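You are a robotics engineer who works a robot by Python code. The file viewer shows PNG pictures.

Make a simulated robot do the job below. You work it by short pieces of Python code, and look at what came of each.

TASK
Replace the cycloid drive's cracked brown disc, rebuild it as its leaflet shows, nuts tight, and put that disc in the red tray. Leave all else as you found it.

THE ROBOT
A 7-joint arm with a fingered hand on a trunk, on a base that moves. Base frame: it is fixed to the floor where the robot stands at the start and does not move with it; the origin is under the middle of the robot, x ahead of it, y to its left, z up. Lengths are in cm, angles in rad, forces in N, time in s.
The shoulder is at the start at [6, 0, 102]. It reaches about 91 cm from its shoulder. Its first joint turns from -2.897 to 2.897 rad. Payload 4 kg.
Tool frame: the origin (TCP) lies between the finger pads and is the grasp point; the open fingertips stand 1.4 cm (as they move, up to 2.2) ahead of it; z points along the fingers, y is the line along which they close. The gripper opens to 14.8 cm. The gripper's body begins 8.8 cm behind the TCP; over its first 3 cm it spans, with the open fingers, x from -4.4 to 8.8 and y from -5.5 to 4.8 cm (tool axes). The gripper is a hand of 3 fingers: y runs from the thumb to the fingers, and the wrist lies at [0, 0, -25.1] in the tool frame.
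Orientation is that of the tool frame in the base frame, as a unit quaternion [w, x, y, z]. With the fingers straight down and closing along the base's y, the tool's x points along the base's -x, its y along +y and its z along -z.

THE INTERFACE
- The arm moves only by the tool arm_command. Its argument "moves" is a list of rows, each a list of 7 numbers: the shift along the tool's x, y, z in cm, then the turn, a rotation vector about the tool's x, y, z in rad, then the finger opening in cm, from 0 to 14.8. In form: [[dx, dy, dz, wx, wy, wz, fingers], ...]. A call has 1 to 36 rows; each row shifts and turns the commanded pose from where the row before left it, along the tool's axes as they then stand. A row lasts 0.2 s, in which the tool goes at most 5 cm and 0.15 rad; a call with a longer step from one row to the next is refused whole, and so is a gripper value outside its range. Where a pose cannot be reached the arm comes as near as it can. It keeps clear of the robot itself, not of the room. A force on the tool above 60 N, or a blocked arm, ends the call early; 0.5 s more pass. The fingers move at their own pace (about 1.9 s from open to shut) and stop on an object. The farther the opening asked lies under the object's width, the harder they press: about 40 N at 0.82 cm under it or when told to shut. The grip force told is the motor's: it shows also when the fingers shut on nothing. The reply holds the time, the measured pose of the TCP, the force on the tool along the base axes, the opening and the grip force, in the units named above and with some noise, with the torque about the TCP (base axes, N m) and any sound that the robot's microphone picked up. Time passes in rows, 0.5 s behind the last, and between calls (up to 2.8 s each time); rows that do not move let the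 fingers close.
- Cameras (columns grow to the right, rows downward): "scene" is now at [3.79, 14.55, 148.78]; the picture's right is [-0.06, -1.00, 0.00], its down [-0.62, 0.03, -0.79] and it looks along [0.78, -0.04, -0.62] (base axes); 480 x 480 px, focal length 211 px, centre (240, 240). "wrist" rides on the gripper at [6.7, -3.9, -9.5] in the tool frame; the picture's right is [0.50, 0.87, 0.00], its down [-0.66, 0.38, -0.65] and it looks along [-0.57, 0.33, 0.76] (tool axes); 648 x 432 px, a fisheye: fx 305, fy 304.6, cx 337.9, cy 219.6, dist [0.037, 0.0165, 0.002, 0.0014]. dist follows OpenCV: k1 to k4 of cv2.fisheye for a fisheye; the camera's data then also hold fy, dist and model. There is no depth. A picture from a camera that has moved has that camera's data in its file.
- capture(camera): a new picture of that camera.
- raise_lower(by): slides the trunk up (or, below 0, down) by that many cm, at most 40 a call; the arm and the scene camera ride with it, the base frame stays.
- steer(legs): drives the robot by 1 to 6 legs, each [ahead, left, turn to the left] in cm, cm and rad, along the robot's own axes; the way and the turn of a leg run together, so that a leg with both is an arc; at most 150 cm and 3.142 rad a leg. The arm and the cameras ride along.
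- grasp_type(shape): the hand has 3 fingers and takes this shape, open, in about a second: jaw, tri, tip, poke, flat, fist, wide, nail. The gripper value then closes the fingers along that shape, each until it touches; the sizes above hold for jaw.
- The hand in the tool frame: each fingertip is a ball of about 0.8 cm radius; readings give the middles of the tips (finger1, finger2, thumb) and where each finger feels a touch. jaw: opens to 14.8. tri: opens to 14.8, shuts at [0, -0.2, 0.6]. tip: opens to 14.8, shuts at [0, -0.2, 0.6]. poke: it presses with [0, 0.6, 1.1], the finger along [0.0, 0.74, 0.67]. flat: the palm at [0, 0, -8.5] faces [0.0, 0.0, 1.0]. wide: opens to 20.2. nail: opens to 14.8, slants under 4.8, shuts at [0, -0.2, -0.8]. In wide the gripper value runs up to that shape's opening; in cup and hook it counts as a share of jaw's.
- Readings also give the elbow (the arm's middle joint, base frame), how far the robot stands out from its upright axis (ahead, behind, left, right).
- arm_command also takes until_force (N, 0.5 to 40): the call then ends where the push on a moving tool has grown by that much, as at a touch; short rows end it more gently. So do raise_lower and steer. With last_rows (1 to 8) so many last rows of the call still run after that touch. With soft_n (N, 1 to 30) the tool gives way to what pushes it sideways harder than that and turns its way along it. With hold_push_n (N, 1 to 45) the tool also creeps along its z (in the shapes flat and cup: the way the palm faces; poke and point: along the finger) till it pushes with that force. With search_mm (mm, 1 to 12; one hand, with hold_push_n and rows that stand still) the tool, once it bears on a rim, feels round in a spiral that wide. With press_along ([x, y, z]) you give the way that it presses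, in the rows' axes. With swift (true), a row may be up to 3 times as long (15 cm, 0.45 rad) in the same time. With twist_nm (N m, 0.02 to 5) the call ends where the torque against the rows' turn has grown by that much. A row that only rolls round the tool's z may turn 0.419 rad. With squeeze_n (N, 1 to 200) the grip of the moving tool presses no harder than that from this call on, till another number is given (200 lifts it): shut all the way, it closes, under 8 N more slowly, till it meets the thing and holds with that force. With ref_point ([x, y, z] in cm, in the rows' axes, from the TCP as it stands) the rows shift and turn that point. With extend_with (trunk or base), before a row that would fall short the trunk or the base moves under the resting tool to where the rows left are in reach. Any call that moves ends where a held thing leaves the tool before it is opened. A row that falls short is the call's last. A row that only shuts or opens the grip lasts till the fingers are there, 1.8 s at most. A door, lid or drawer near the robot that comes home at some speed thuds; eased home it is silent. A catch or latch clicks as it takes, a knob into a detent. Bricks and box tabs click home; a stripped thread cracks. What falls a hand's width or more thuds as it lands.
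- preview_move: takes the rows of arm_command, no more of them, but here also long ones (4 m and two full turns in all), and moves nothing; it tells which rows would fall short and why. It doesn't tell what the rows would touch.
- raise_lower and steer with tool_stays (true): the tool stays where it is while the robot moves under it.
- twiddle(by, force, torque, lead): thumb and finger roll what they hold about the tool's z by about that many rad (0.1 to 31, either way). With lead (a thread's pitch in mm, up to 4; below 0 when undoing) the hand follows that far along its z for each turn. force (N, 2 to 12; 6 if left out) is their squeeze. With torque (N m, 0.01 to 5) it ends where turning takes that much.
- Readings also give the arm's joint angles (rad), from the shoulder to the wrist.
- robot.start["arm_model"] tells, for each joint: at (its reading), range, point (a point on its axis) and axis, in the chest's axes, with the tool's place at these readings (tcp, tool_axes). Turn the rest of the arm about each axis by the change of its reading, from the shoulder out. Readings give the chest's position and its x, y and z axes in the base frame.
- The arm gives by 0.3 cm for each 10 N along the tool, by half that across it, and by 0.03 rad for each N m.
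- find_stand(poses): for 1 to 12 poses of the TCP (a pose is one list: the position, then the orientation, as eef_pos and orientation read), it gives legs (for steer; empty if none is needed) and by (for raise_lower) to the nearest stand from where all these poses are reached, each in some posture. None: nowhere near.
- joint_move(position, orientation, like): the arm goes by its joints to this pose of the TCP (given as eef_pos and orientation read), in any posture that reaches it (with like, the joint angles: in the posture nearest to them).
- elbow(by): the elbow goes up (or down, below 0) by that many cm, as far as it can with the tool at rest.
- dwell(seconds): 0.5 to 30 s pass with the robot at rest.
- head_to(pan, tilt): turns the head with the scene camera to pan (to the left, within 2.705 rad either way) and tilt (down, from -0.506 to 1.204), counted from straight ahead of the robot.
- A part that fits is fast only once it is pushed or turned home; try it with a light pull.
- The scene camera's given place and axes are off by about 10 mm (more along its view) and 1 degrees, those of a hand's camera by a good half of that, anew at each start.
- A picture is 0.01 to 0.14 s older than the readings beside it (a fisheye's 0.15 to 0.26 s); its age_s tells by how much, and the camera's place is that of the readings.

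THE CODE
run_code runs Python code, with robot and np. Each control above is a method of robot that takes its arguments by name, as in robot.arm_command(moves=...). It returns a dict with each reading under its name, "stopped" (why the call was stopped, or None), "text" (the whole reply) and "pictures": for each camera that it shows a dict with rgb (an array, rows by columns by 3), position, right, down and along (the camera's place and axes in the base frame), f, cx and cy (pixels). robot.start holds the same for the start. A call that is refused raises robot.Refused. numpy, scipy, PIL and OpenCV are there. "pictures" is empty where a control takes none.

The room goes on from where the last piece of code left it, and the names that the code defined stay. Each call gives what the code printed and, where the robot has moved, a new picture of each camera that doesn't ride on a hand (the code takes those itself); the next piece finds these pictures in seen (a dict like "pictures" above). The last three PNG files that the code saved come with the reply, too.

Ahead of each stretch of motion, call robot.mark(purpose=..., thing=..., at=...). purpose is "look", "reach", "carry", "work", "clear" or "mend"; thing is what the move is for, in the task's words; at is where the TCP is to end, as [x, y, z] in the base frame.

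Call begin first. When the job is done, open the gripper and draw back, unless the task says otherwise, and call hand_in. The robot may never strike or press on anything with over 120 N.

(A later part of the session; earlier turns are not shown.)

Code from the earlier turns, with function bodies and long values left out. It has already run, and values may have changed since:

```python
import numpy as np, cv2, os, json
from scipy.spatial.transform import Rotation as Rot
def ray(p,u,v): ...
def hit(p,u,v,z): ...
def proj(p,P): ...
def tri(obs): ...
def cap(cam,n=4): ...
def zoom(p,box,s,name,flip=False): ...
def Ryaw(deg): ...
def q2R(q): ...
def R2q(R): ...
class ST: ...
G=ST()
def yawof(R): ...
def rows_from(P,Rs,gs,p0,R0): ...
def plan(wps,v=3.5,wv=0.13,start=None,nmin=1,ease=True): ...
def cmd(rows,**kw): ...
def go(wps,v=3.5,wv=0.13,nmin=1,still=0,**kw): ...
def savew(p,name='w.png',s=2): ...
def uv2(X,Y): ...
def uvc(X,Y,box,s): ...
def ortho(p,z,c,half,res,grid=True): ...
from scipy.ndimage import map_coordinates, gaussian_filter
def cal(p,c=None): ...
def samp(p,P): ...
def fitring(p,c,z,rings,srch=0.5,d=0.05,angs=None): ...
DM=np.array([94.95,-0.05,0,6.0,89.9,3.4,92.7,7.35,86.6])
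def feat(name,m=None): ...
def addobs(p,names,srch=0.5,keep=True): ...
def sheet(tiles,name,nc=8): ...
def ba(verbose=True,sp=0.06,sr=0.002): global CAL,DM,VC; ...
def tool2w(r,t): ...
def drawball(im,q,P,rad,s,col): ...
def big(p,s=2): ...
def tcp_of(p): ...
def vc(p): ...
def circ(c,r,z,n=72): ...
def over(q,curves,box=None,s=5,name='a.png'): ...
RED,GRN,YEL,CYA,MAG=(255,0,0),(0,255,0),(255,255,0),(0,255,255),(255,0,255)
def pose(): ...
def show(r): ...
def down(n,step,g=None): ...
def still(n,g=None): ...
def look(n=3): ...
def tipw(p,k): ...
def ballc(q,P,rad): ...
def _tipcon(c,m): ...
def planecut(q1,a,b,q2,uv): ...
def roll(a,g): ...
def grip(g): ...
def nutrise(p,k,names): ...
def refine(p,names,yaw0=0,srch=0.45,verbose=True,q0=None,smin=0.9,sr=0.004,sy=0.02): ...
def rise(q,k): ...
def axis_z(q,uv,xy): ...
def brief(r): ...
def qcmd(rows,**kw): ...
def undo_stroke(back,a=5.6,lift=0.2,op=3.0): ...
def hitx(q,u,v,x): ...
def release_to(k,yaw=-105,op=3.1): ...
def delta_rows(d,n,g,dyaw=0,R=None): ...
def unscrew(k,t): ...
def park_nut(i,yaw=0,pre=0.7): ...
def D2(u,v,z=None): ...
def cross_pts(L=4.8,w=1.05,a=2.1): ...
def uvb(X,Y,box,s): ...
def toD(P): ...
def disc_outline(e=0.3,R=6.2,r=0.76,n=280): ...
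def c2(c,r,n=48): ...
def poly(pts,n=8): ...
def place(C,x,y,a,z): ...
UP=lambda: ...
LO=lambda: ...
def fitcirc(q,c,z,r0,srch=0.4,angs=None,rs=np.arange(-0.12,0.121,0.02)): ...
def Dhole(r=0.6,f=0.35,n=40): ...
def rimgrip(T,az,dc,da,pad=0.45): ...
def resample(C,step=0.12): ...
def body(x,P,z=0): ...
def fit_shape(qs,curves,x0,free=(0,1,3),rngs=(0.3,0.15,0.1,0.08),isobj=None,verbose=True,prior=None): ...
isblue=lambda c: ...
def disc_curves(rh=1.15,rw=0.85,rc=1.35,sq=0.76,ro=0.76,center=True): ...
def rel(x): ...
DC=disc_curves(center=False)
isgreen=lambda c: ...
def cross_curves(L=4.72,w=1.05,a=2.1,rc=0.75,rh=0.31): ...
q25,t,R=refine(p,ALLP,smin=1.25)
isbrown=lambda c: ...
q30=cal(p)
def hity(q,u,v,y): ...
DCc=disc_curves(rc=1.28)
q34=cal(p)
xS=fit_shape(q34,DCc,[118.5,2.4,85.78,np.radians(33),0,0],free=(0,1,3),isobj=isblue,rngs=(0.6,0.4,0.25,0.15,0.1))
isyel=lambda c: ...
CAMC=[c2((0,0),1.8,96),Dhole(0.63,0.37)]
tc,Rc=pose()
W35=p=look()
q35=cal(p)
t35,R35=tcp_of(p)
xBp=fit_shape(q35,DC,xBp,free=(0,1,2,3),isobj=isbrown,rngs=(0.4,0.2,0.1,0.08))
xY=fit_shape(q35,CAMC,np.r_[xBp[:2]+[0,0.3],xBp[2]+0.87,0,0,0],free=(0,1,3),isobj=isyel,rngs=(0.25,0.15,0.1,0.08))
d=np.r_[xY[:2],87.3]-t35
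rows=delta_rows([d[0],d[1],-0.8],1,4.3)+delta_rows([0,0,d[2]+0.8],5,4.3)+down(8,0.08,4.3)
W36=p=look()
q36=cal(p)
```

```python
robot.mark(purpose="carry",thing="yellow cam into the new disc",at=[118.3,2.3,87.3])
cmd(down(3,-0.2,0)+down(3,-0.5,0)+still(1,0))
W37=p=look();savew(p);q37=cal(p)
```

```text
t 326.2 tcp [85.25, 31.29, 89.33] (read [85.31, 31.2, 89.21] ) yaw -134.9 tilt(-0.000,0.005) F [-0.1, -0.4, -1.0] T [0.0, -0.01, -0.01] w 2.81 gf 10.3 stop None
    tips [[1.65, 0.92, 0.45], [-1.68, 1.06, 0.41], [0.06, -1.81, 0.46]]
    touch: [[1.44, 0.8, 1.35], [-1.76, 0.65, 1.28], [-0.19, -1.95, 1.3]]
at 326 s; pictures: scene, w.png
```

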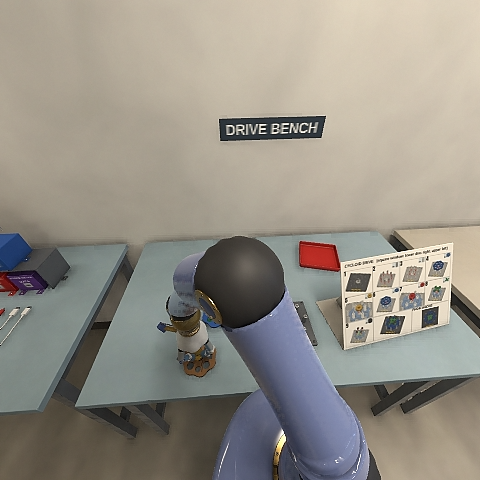

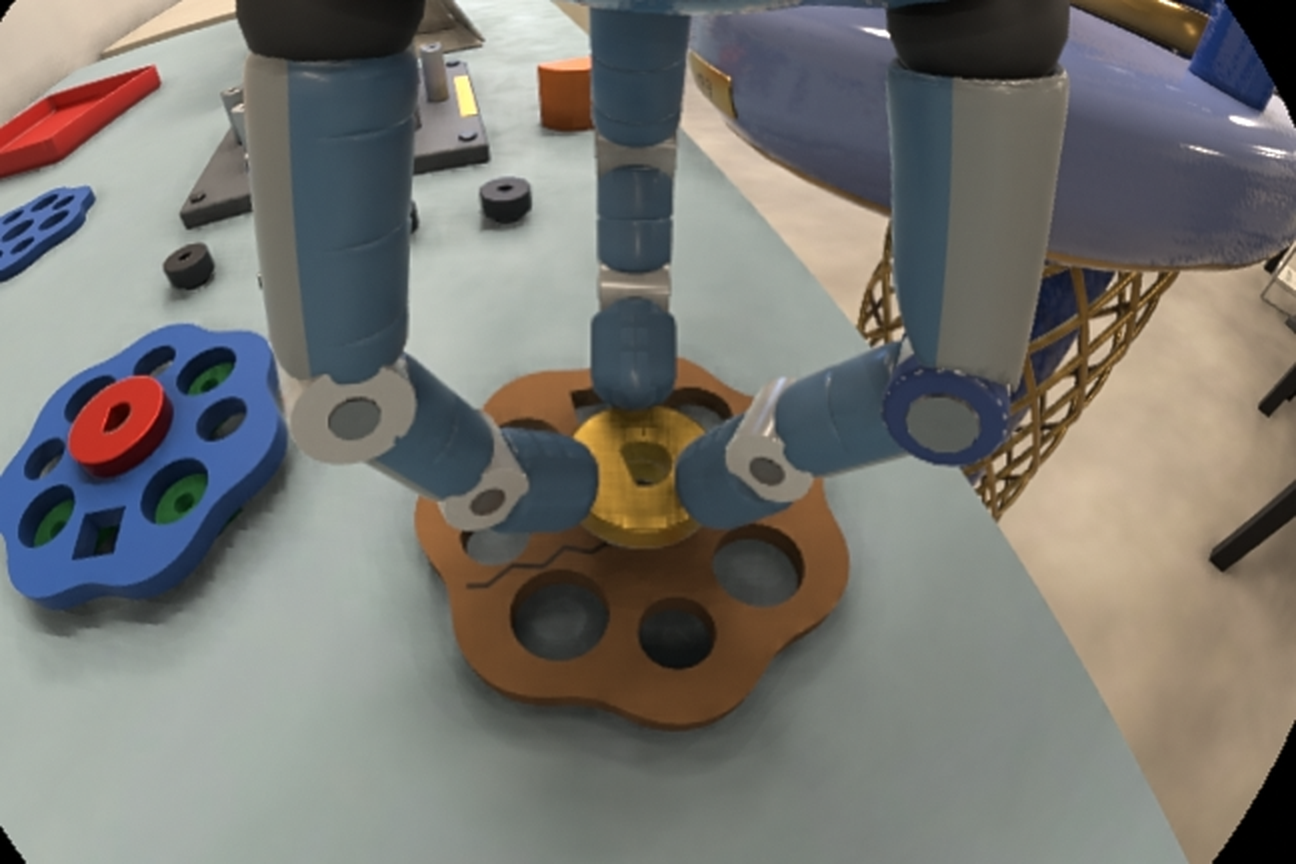

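```python
def inhand(x,p):
    t,R=tcp_of(p);Rb=Rot.from_rotvec([x[4],x[5],0])*Rot.from_euler('z',x[3])
    print('in hand',np.round(R.inv().apply(x[:3]-t),2),'rel yaw %.1f'%(np.degrees(x[3])-yawof(R)),'normal',np.round(R.inv().apply(Rb.apply([0,0,1])),3))
t36,_=tcp_of(W36);t37,_=tcp_of(W37)
x36=fit_shape(q36,CAMC,[t36[0],t36[1],t36[2]-0.7,0,0,0],free=(0,1,2,3),isobj=isyel,rngs=(0.25,0.15,0.1,0.08));inhand(x36,W36)
xb36=fit_shape(q36,DC,xBp,free=(0,1,2,3),isobj=isbrown,rngs=(0.4,0.2,0.1,0.08))
x37=fit_shape(q37,CAMC,[t37[0],t37[1],t37[2]-1.2,0,0,0],free=(0,1,2,3),isobj=isyel,rngs=(0.25,0.15,0.1,0.08));inhand(x37,W37)
xb37=fit_shape(q37,DC,xBp,free=(0,1,2,3),isobj=isbrown,rngs=(0.4,0.2,0.1,0.08))
over(q37,[(body(x37,C),RED) for C in CAMC]+[(body(x37,CAMC[0],-0.85),GRN)],box=(240,170,400,300),s=8,name='a.png');
p=look();print(np.abs(p['rgb'].astype(float)-W37['rgb']).mean())
```

```text
fit [85.02 31.3  86.32] yaw 3.02 tilt [0. 0.] n 98 of 126 med px 0.37
in hand [-0.28  0.13  1.02] rel yaw 138.0 normal [ 0.002 -0.004 -1.   ]
fit [85.04 31.17 85.69] yaw -90.25 tilt [0. 0.] n 437 of 720 med px 0.20
fit [85.   31.13 87.73] yaw 5.94 tilt [0. 0.] n 70 of 126 med px 0.29
in hand [-0.3  -0.06  1.6 ] rel yaw 140.8 normal [ 0.003 -0.003 -1.   ]
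fit [85.11 31.03 85.8 ] yaw -90.06 tilt [0. 0.] n 440 of 720 med px 0.20
2.569815957933242
at 326 s; pictures: a.png
```

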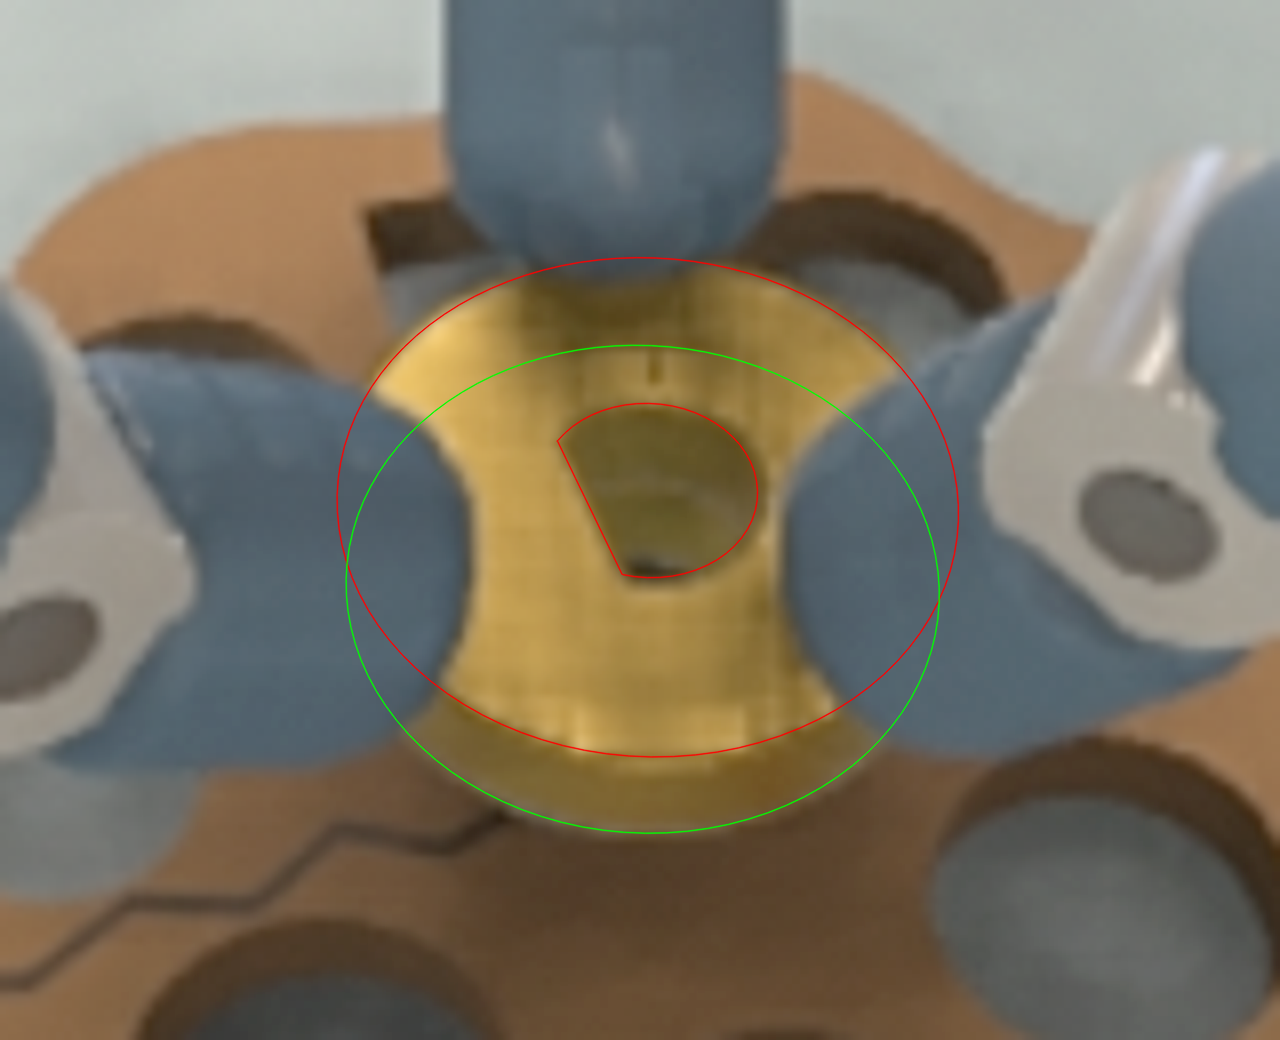

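```python
r=robot.dwell(seconds=1.0);G.r=r;show(r)
W38=p=look();q38=cal(p);t38,_=tcp_of(p)
x38=fit_shape(q38,CAMC,[t38[0],t38[1],t38[2]-1.3,0.1,0,0],free=(0,1,3),isobj=isyel,rngs=(0.25,0.15,0.1,0.08));inhand(x38,W38)
over(q38,[(body(x38,C),RED) for C in CAMC],box=(220,150,420,320),s=6,name='a.png');
```

```text
t 327.2 tcp [85.26, 31.3, 89.32] (read [85.32, 31.21, 89.19] ) yaw -134.9 tilt(-0.000,0.005) F [-0.3, -0.5, -1.0] T [-0.01, 0.02, 0.01] w 2.81 gf 9.9 stop None
    tips [[1.65, 0.92, 0.45], [-1.68, 1.06, 0.41], [0.06, -1.81, 0.46]]
    mean force: [-0.09, 0.06, -1.03]
    touch: [[1.35, 0.88, 1.29], [-1.69, 0.57, 1.29], [-0.2, -2.02, 1.27]]
fit [85.07 31.35 88.02] yaw 4.13 tilt [0. 0.] n 67 of 126 med px 0.41
in hand [-0.11 -0.16  1.3 ] rel yaw 139.1 normal [ 0.003 -0.003 -1.   ]
at 327 s; pictures: scene, a.png
```

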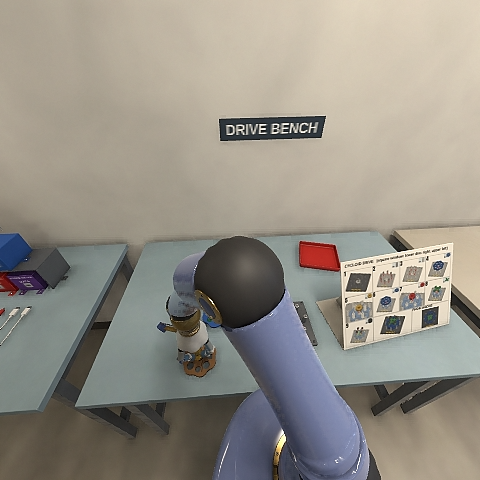

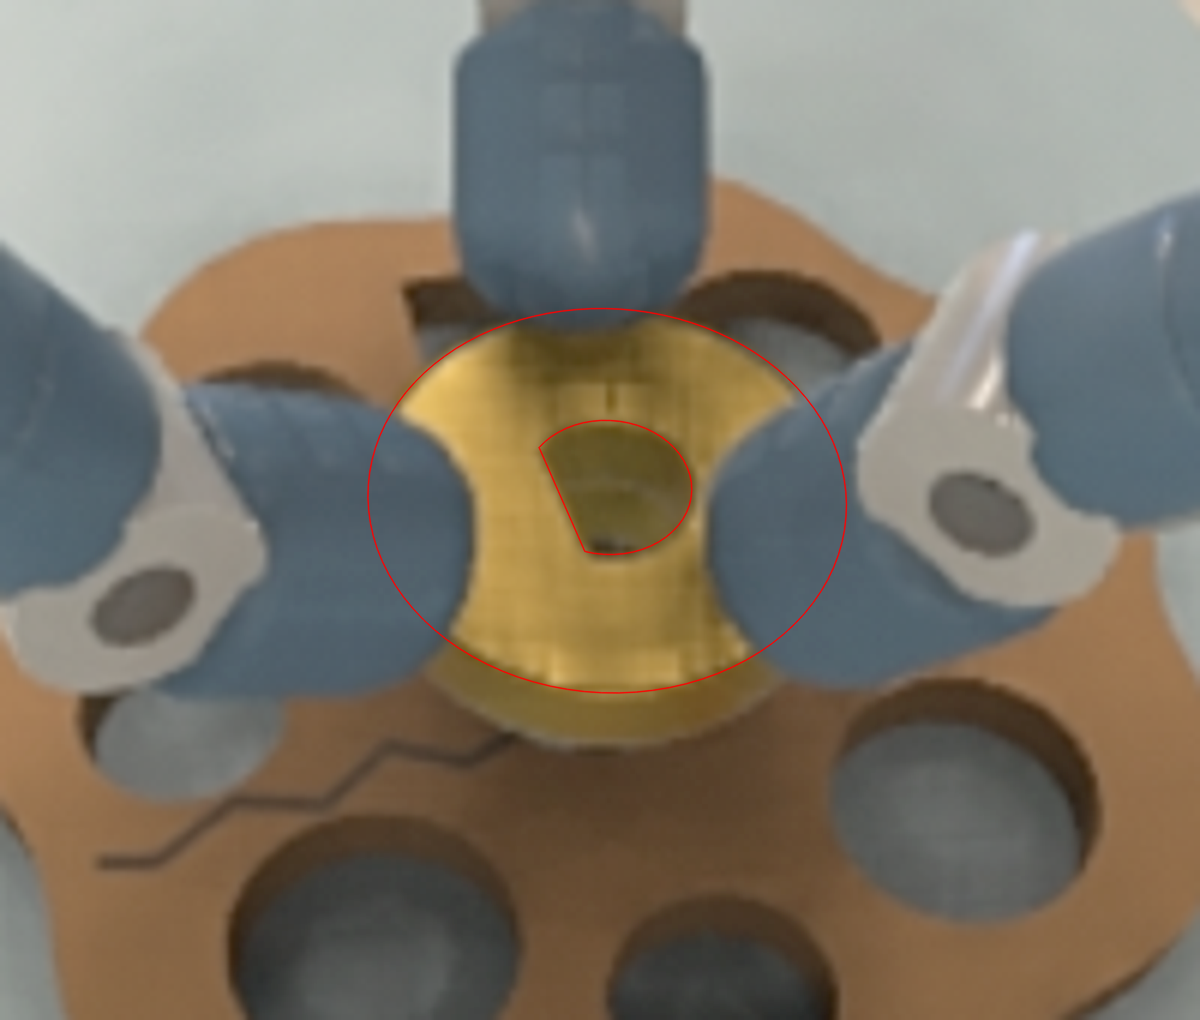

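```python
xS=fit_shape(q34,DCc,xS,free=(0,1,2,3),isobj=isblue,rngs=(0.3,0.2,0.15,0.1))
tgc=xS[:2]-0.3*np.array([np.cos(xS[3]),np.sin(xS[3])]);yw=np.degrees(xS[3])+90-139.1;print(tgc,yw)
tc,Rc=pose()
rows=plan([([tc[0]+1.5,tc[1]-1,91.2],-130,0),([102,17.5,91.6],-72,0),([tgc[0]-1.5,tgc[1]+1.3,91],yw-5,0),([tgc[0],tgc[1],89.4],yw,0)],v=2.2,wv=0.12)+still(2,0)
cmd(rows)
W39=p=look();savew(p);q39=cal(p);t39,_=tcp_of(p)
xS=fit_shape(q39,DC,xS,free=(0,1,2,3),isobj=isblue,rngs=(0.4,0.25,0.15,0.1))
x39=fit_shape(q39,CAMC,[t39[0],t39[1],t39[2]-1.2,np.radians(yw+139),0,0],free=(0,1,3),isobj=isyel,rngs=(0.3,0.15,0.1,0.08));inhand(x39,W39)
over(q39,[(body(xS,C),CYA) for C in DCc]+[(body(x39,C),RED) for C in CAMC],s=5,name='a.png');
```

```text
fit [118.37   2.46  85.55] yaw 36.30 tilt [0. 0.] n 606 of 787 med px 0.20
[118.1314514    2.27778229] -12.797296345040095
t 332.1 tcp [118.14, 2.35, 89.55] (read [118.24, 2.41, 89.5] ) yaw -13.2 tilt(0.001,-0.010) F [0.1, 0.4, -1.2] T [-0.01, 0.01, -0.02] w 2.83 gf 10.1 stop None
    tips [[1.65, 0.92, 0.45], [-1.68, 1.06, 0.41], [0.06, -1.81, 0.46]]
    mean force: [-0.08, -0.16, -0.62]
    touch: [[1.52, 0.75, 1.28], [-1.63, 0.64, 1.31], [-0.25, -1.99, 1.24]]
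fit [118.36   2.37  85.7 ] yaw 36.44 tilt [0. 0.] n 415 of 720 med px 0.23
fit [118.1    2.13  88.35] yaw 131.59 tilt [0. 0.] n 65 of 126 med px 0.26
in hand [-0.01 -0.21  1.2 ] rel yaw 144.8 normal [-0.003 -0.009 -1.   ]
at 332 s; pictures: scene, w.png, a.png
```

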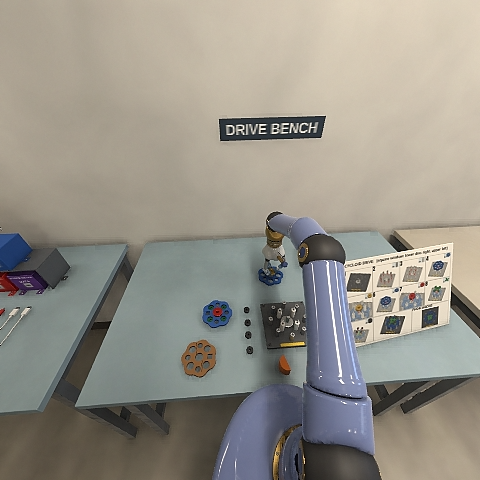

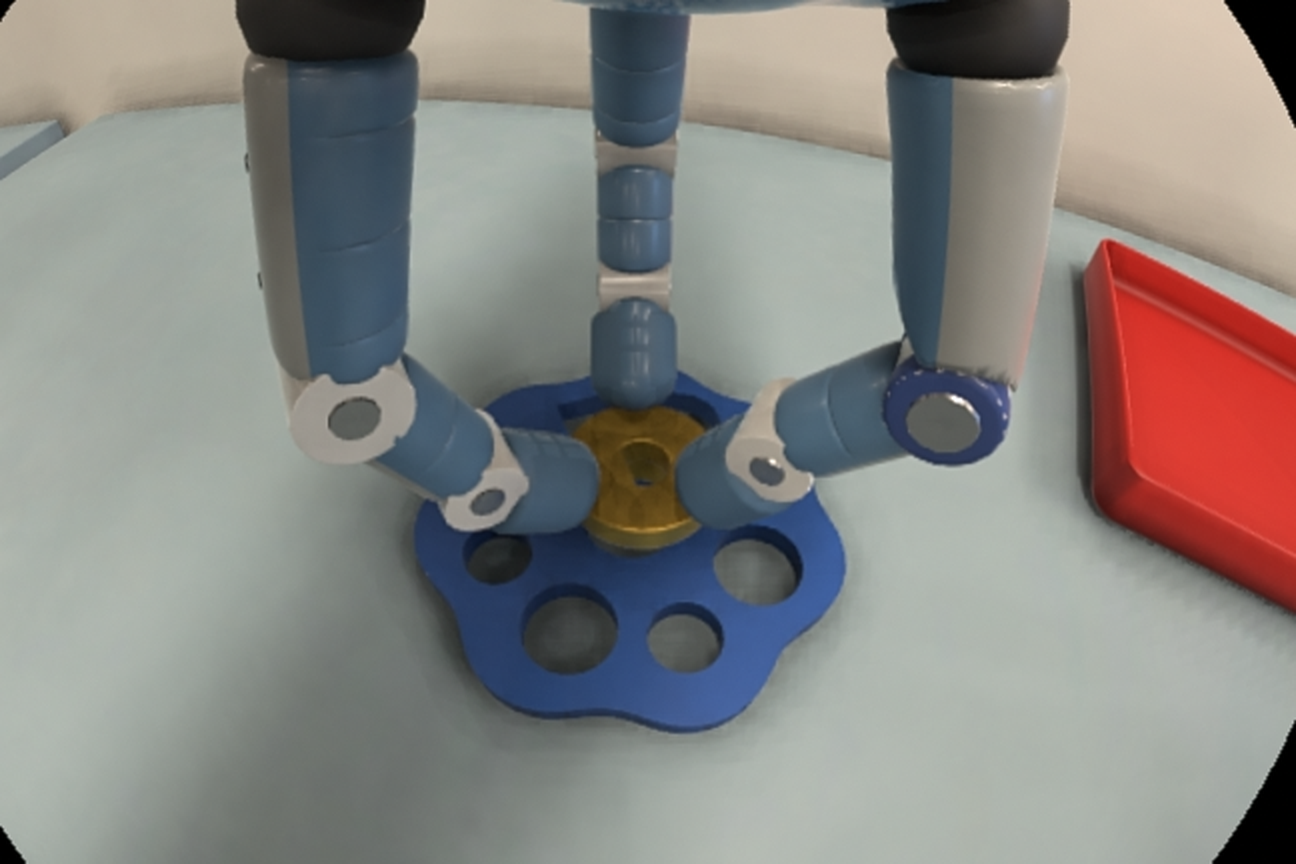

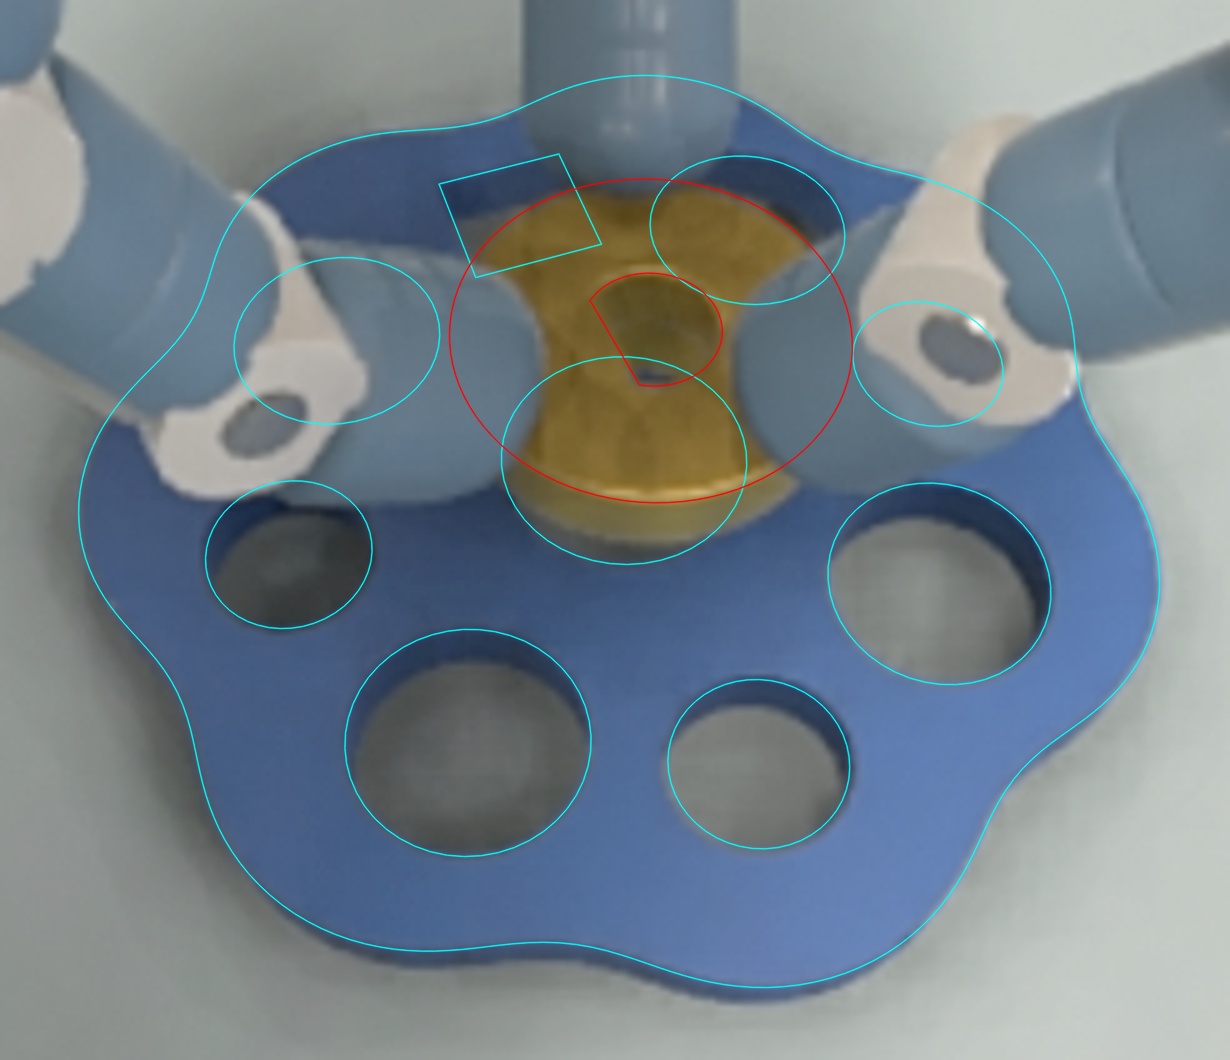

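```python
def flatdir(q,c,z,a0,f0=0.37,half=0.33):
    """direction of the D-flat's normal from a line fit on its edge"""
    a=a0;f=f0;im=np.sqrt(q['rgb'].astype(np.float32))
    for it in range(3):
        n=np.array([np.cos(a),np.sin(a)]);tt=np.array([-n[1],n[0]]);s=np.linspace(-half,half,15);o=np.arange(-0.2,0.201,0.01)
        P=c[:2]+s[:,None,None]*tt+(f+o)[None,:,None]*n;uv=proj(q,np.c_[P.reshape(-1,2),np.full(P.size//2,z)])
        v=np.stack([map_coordinates(im[...,k],[uv[:,1],uv[:,0]],order=3) for k in range(3)],-1).reshape(len(s),len(o),3).sum(-1)
        g=np.maximum(v[:,4:]-v[:,:-4],0)**3;oo=o[2:-2];e=(g*oo).sum(1)/g.sum(1)
        k,b=np.polyfit(s,e,1);a-=np.arctan(k);f+=b
    return np.degrees(a),round(f,3),round(float(np.std(e-k*s-b)),3)
tiles=[]
for W_,q_,x_ in((W35,q35,xY),(W36,q36,x36),(W38,q38,x38),(W39,q39,x39)):
    a,f_,sd=flatdir(q_,x_,x_[2],x_[3]);print(round(a,1),f_,sd,'rel',round(a-yawof(tcp_of(W_)[1]),1))
    tiles.append((255*(ortho(q_,x_[2],x_[:2],1.0,0.005,False)/255.)**0.7).astype(np.uint8))
sheet(tiles,'a.png',4)
print('shaft',flatdir(q25,DM[:2],89.9,DM[2],0.33), np.degrees(DM[2]))
```

```text
3.7 0.349 0.009 rel 138.8
2.1 0.372 0.005 rel 137.1
4.5 0.379 0.004 rel 139.4
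122.5 0.303 0.026 rel 135.7
shaft (np.float64(4.037566326226076), np.float64(0.701), 0.015) 0.7633533930709164
at 332 s; pictures: a.png
```

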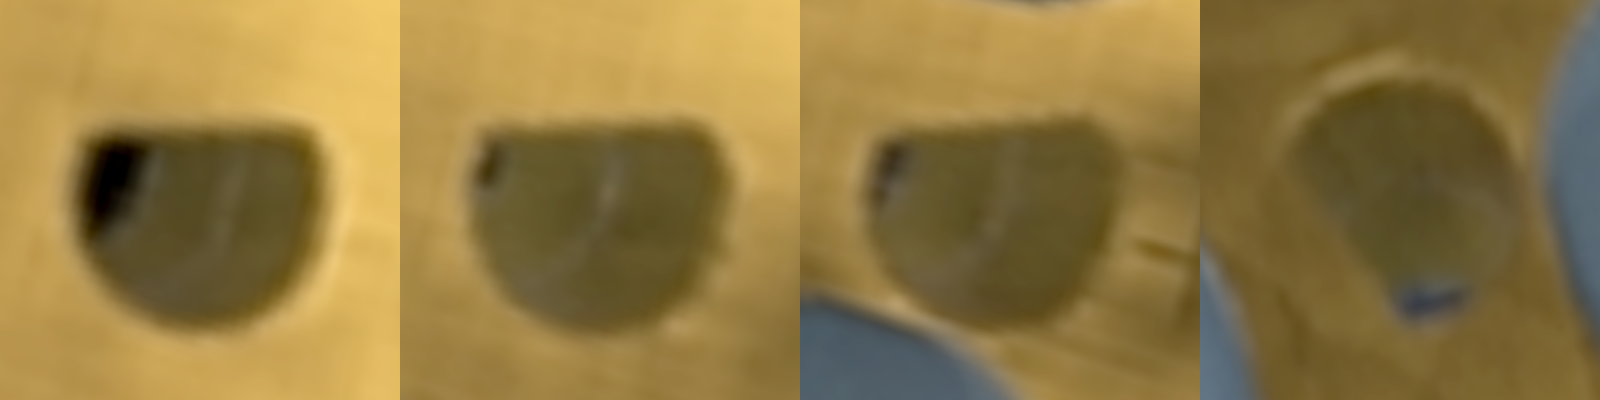

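```python
rows=delta_rows([0,0.03,-0.8],3,0,dyaw=0.5)+delta_rows([0,0,-1.3],13,0)+still(1,0)
cmd(rows,until_force=2.5)
W40=p=look();savew(p);q40=cal(p);t40,_=tcp_of(p)
xS=fit_shape(q40,DC,xS,free=(0,1,2,3),isobj=isblue,rngs=(0.4,0.25,0.15,0.1));print('tcp above disc',t40[2]-xS[2])
x40=fit_shape(q40,CAMC,[t40[0],t40[1]-0.2,t40[2]-1.2,np.radians(126.4),0,0],free=(0,1),isobj=isyel,rngs=(0.3,0.15,0.1,0.08));inhand(x40,W40)
print('want',xS[:2]-0.3*np.array([np.cos(xS[3]),np.sin(xS[3])]))
```

```text
t 334.0 tcp [118.15, 2.48, 88.61] (read [118.15, 2.34, 88.49] ) yaw -12.3 tilt(0.001,-0.004) F [-0.1, -0.2, 0.6] T [-0.02, -0.01, -0.02] w 2.83 gf 9.7 stop stopped in row 7: the force on the tool changed by as much as was asked; the commanded pose now lies on the row's line, as far along as the tool got
    tips [[1.65, 0.92, 0.45], [-1.68, 1.06, 0.41], [0.06, -1.81, 0.46]]
    touch: [[1.36, 0.75, 1.32], [-1.73, 0.63, 1.32], [-0.3, -2.02, 1.29]]
    stopped in row 7: the force on the tool changed by as much as was asked; the commanded pose now lies on the row's line, as far along as the tool got
fit [118.43   2.55  85.67] yaw 36.57 tilt [0. 0.] n 416 of 720 med px 0.21
tcp above disc 2.9388223013263683
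fit [118.1    2.28  87.41] yaw 126.40 tilt [0. 0.] n 67 of 126 med px 0.23
in hand [-0.  -0.2  1.2] rel yaw 138.7 normal [-0.002 -0.004 -1.   ]
want [118.1923174    2.36836771]
at 334 s; pictures: scene, w.png
```

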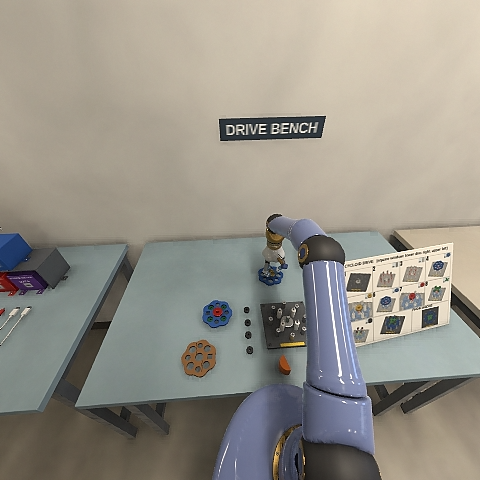

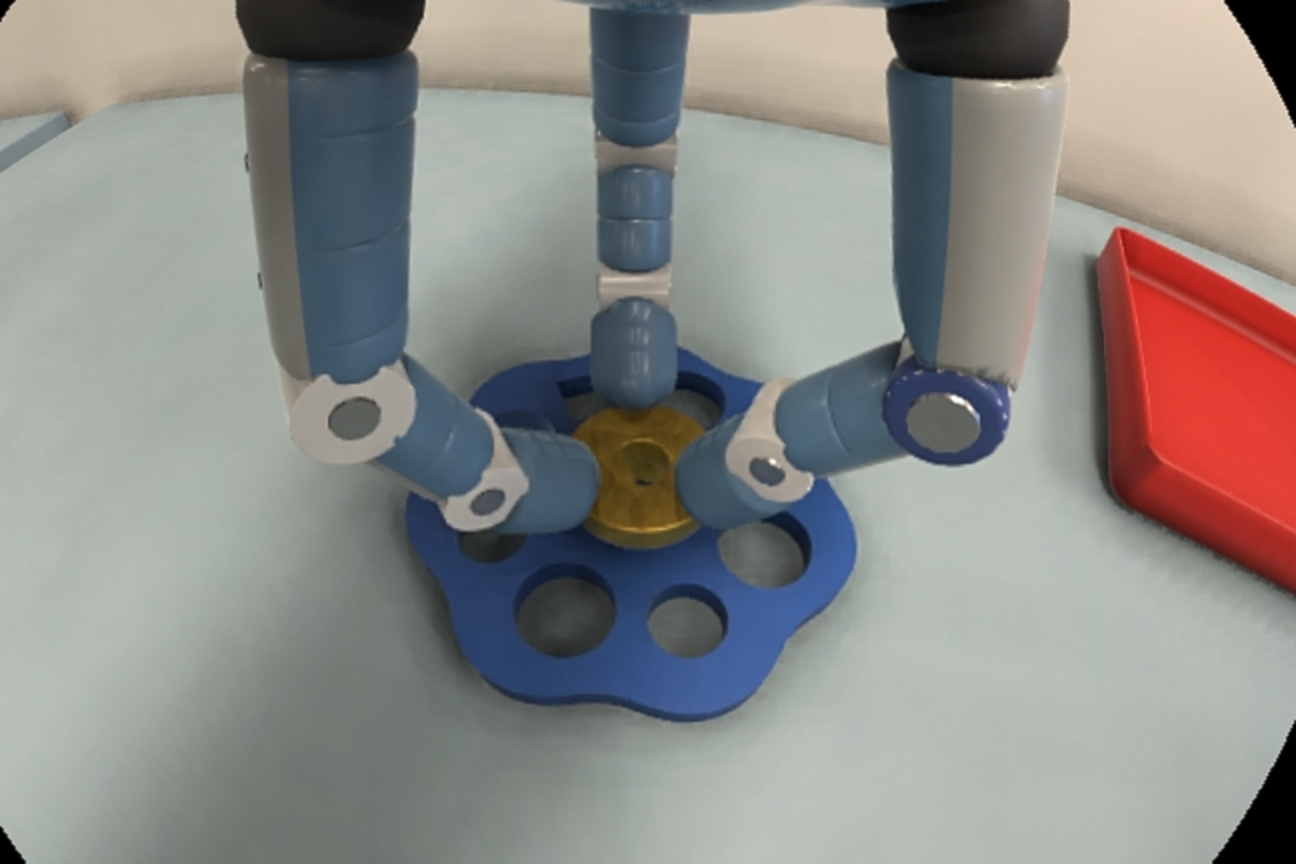

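```python
x40=fit_shape(q40,CAMC,[t40[0],t40[1]-0.2,xS[2]+1.6,np.radians(126.4),0,0],free=(0,1),isobj=isyel,rngs=(0.3,0.15,0.1,0.08))
want=xS[:2]-0.3*np.array([np.cos(xS[3]),np.sin(xS[3])]);d=want-x40[:2];print(d)
qcmd(delta_rows([d[0],d[1]+0.02,0.15],1,0)+still(2,0))
W41=p=look();q41=cal(p);t41,_=tcp_of(p)
xS=fit_shape(q41,DC,xS,free=(0,1,2,3),isobj=isblue,rngs=(0.3,0.15,0.1))
x41=fit_shape(q41,CAMC,[t41[0],t41[1]-0.2,t41[2]-1.33,np.radians(126.4),0,0],free=(0,1),isobj=isyel,rngs=(0.3,0.15,0.1,0.08))
want=xS[:2]-0.3*np.array([np.cos(xS[3]),np.sin(xS[3])]);d=want-x41[:2];print(d,t41[2]-xS[2])
if np.linalg.norm(d)<0.06:
    cmd(delta_rows([0,0,-1.3],13,0)+still(1,0),until_force=2.5)
    W42=p=look();savew(p);q42=cal(p);t42,_=tcp_of(p)
    xS=fit_shape(q42,DC,xS,free=(0,1,2,3),isobj=isblue,rngs=(0.3,0.15,0.1));print('tcp above disc',t42[2]-xS[2])
```

```text
fit [118.2    2.3   87.27] yaw 126.40 tilt [0. 0.] n 65 of 126 med px 0.30
[-0.01061293  0.06510397]
t 334.7 tcp [118.16, 2.49, 88.65] yaw -12.3 F [0.61, 0.07, -1.02] T [0.0, -0.02, 0.03] w 2.83 gf 9.6 j7 -1.211  []
fit [118.43   2.55  85.67] yaw 36.55 tilt [0. 0.] n 418 of 720 med px 0.22
fit [118.21   2.3   87.32] yaw 126.40 tilt [0. 0.] n 64 of 126 med px 0.23
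[-0.01684433  0.06911466] 2.982828020289972
at 335 s; pictures: scene
```

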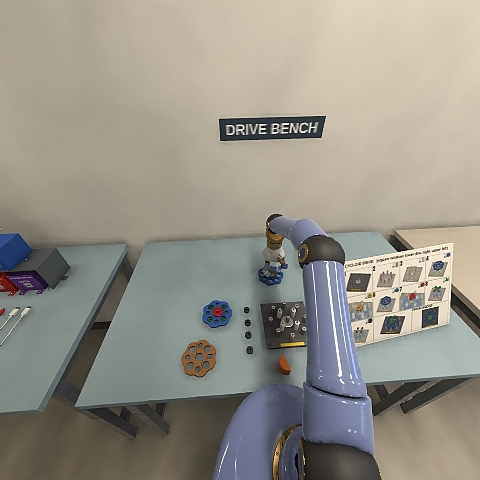

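```python
def camerr():
    global xS
    p=look();q=cal(p);t,_=tcp_of(p)
    xS=fit_shape(q,DC,xS,free=(0,1,2,3),isobj=isblue,rngs=(0.3,0.15,0.1),verbose=False)
    x=fit_shape(q,CAMC,[t[0],t[1]-0.2,t[2]-1.33,np.radians(126.4),0,0],free=(0,1),isobj=isyel,rngs=(0.3,0.15,0.1,0.08),verbose=False)
    d=xS[:2]-0.3*np.array([np.cos(xS[3]),np.sin(xS[3])])-x[:2];print('err',np.round(d,3),'tcp above disc %.2f'%(t[2]-xS[2]),np.round(xS[:4],3));savew(p);return d
qcmd(delta_rows([0,0.08,0],1,0)+still(2,0));d=camerr()
if np.linalg.norm(d)<0.06:
    cmd(delta_rows([0,0,-1.3],13,0)+still(1,0),until_force=2.5);d=camerr()
```

```text
t 335.4 tcp [118.13, 2.41, 88.66] yaw -12.4 F [-0.1, 0.29, -0.77] T [-0.05, -0.01, 0.02] w 2.83 gf 10.0 j7 -1.21  []
err [-0.04  0.  ] tcp above disc 3.01 [118.382   2.411  85.65    0.638]
t 336.7 tcp [118.12, 2.41, 88.59] (read [118.08, 2.52, 88.57] ) yaw -12.3 tilt(0.001,-0.005) F [0.2, -0.1, 0.0] T [0.02, -0.01, 0.03] w 2.84 gf 10.2 stop stopped in row 4: the force on the tool changed by as much as was asked; the commanded pose now lies on the row's line, as far along as the tool got
    tips [[1.65, 0.92, 0.45], [-1.74, 0.94, 0.4], [0.06, -1.81, 0.46]]
    touch: [[1.49, 0.67, 1.15], [-1.68, 0.59, 1.32], [-0.15, -1.98, 1.28]]
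    stopped in row 4: the force on the tool changed by as much as was asked; the commanded pose now lies on the row's line, as far along as the tool got
err [ 0.02  -0.036] tcp above disc 2.94 [118.441   2.351  85.646   0.638]
at 337 s; pictures: scene, w.png
```

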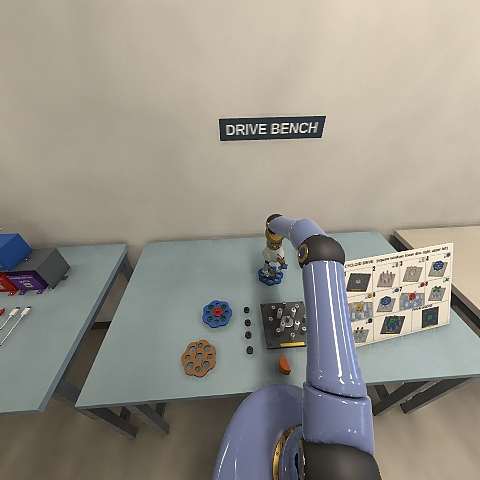

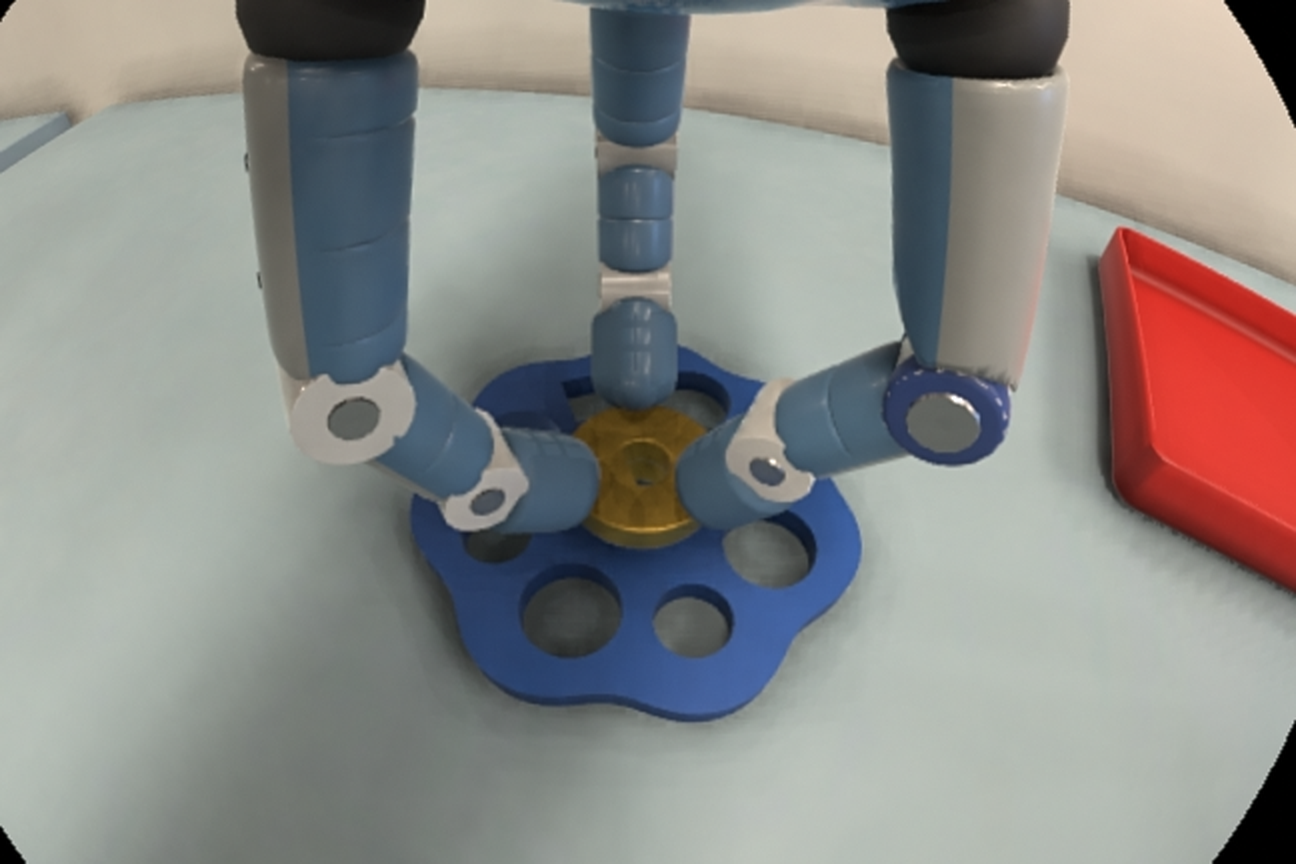

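```python
W42=p=look(8);q42=cal(p);t42,_=tcp_of(p)
xS=fit_shape(q42,DC,xS,free=(0,1,2,3),isobj=isblue,rngs=(0.3,0.15,0.1))
want=xS[:2]-0.3*np.array([np.cos(xS[3]),np.sin(xS[3])])
xw=np.r_[want,xS[2]+1.6,xS[3]+np.pi/2,0,0]
def camover(q,x,name,s=12):
    uv=proj(q,x[:3]);X=int(647.5-uv[0]);Y=int(431.5-uv[1])
    return over(q,[(body(x,C),RED) for C in CAMC]+[(body(x,CAMC[0],-0.87),GRN),(body(x,CAMC[1],-1.6),CYA),(body(x,CAMC[1],-0.87),MAG)],box=(X-50,Y-42,X+50,Y+52),s=s,name=name)
camover(q42,xw,'a.png');camover(q35,np.r_[xY[:3],np.radians(3),0,0],'b.png');
```

```text
fit [118.44   2.35  85.65] yaw 36.56 tilt [0. 0.] n 418 of 720 med px 0.23
at 337 s; pictures: a.png, b.png
```

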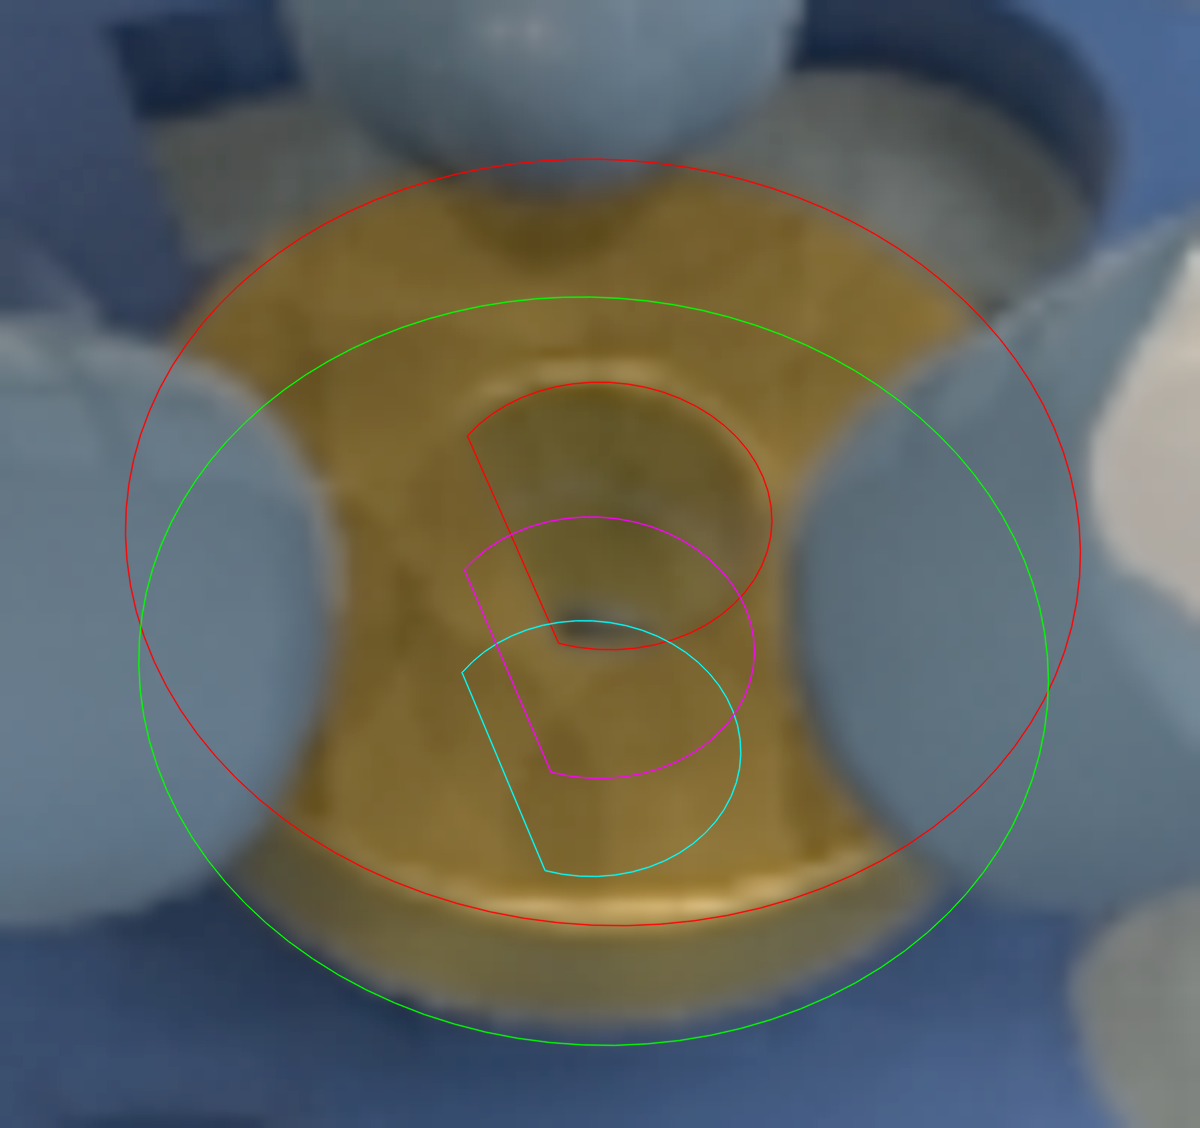

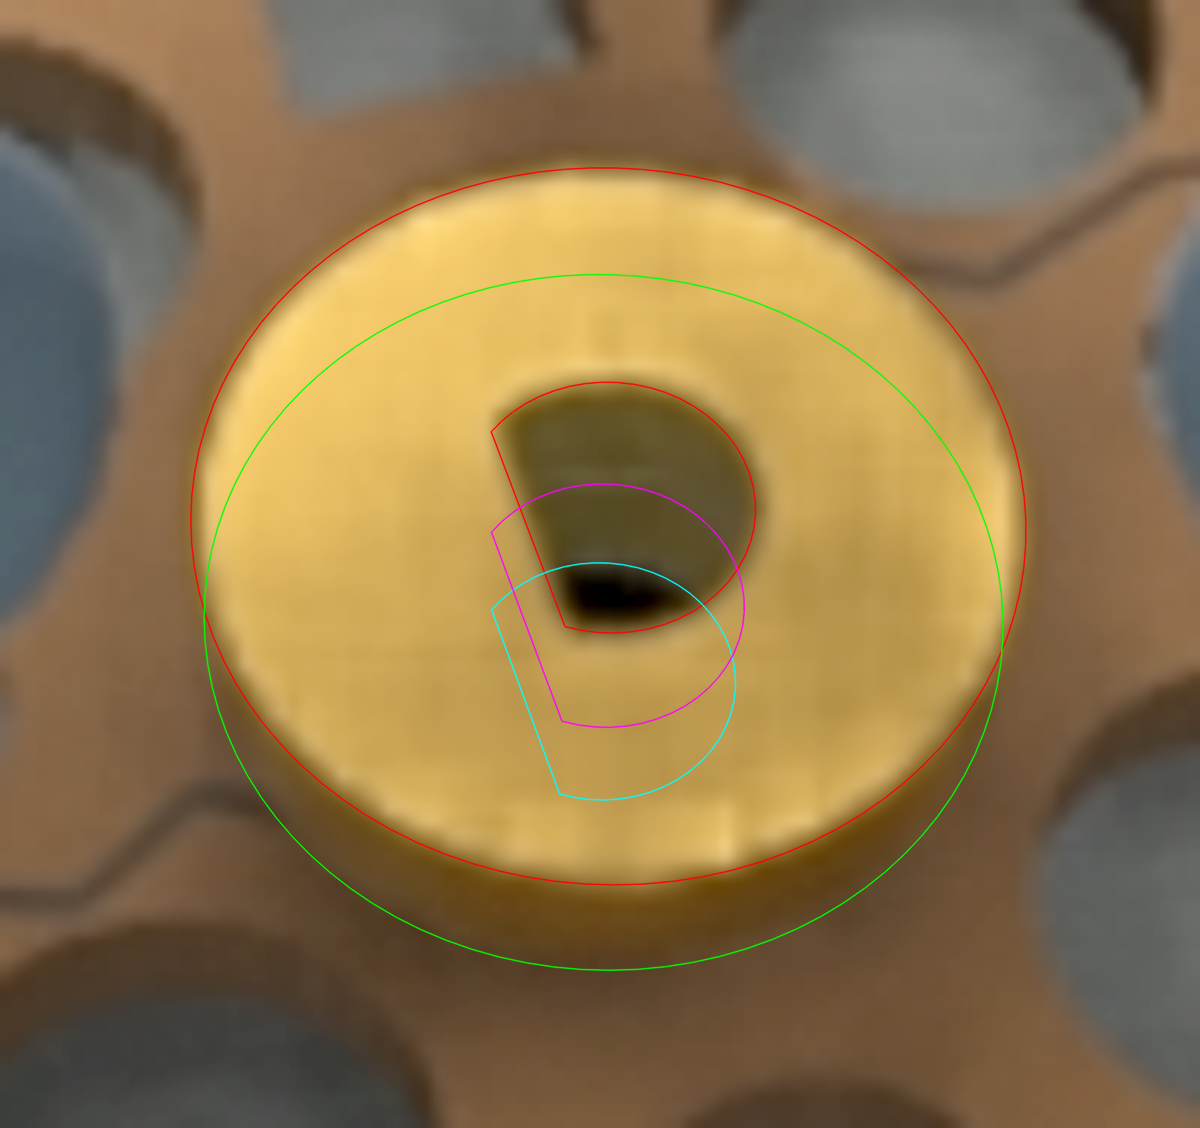

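```python
cmd(still(3,0),hold_push_n=3,search_mm=2)
d=camerr()
```

```text
t 341.1 tcp [118.34, 2.41, 88.62] (read [118.27, 2.42, 88.72] ) yaw -12.4 tilt(0.002,-0.004) F [-1.6, 0.6, 0.6] T [-0.02, -0.01, 0.01] w 1.26 gf 0.0 stop stopped in row 3: the held thing left the tool; the commanded pose is now the measured one
    tips [[1.14, 0.66, 0.63], [-1.31, 0.67, 0.52], [0.02, -1.38, 0.59]]
    mean force: [0.14, 0.11, 0.36]
    the tool went since the first touch: [0.16, -0.12, 0.14]
    stopped in row 3: the held thing left the tool; the commanded pose is now the measured one
err [-0.301 -0.185] tcp above disc 3.04 [118.527   2.211  85.585   0.633]
at 341 s; pictures: scene, w.png
```

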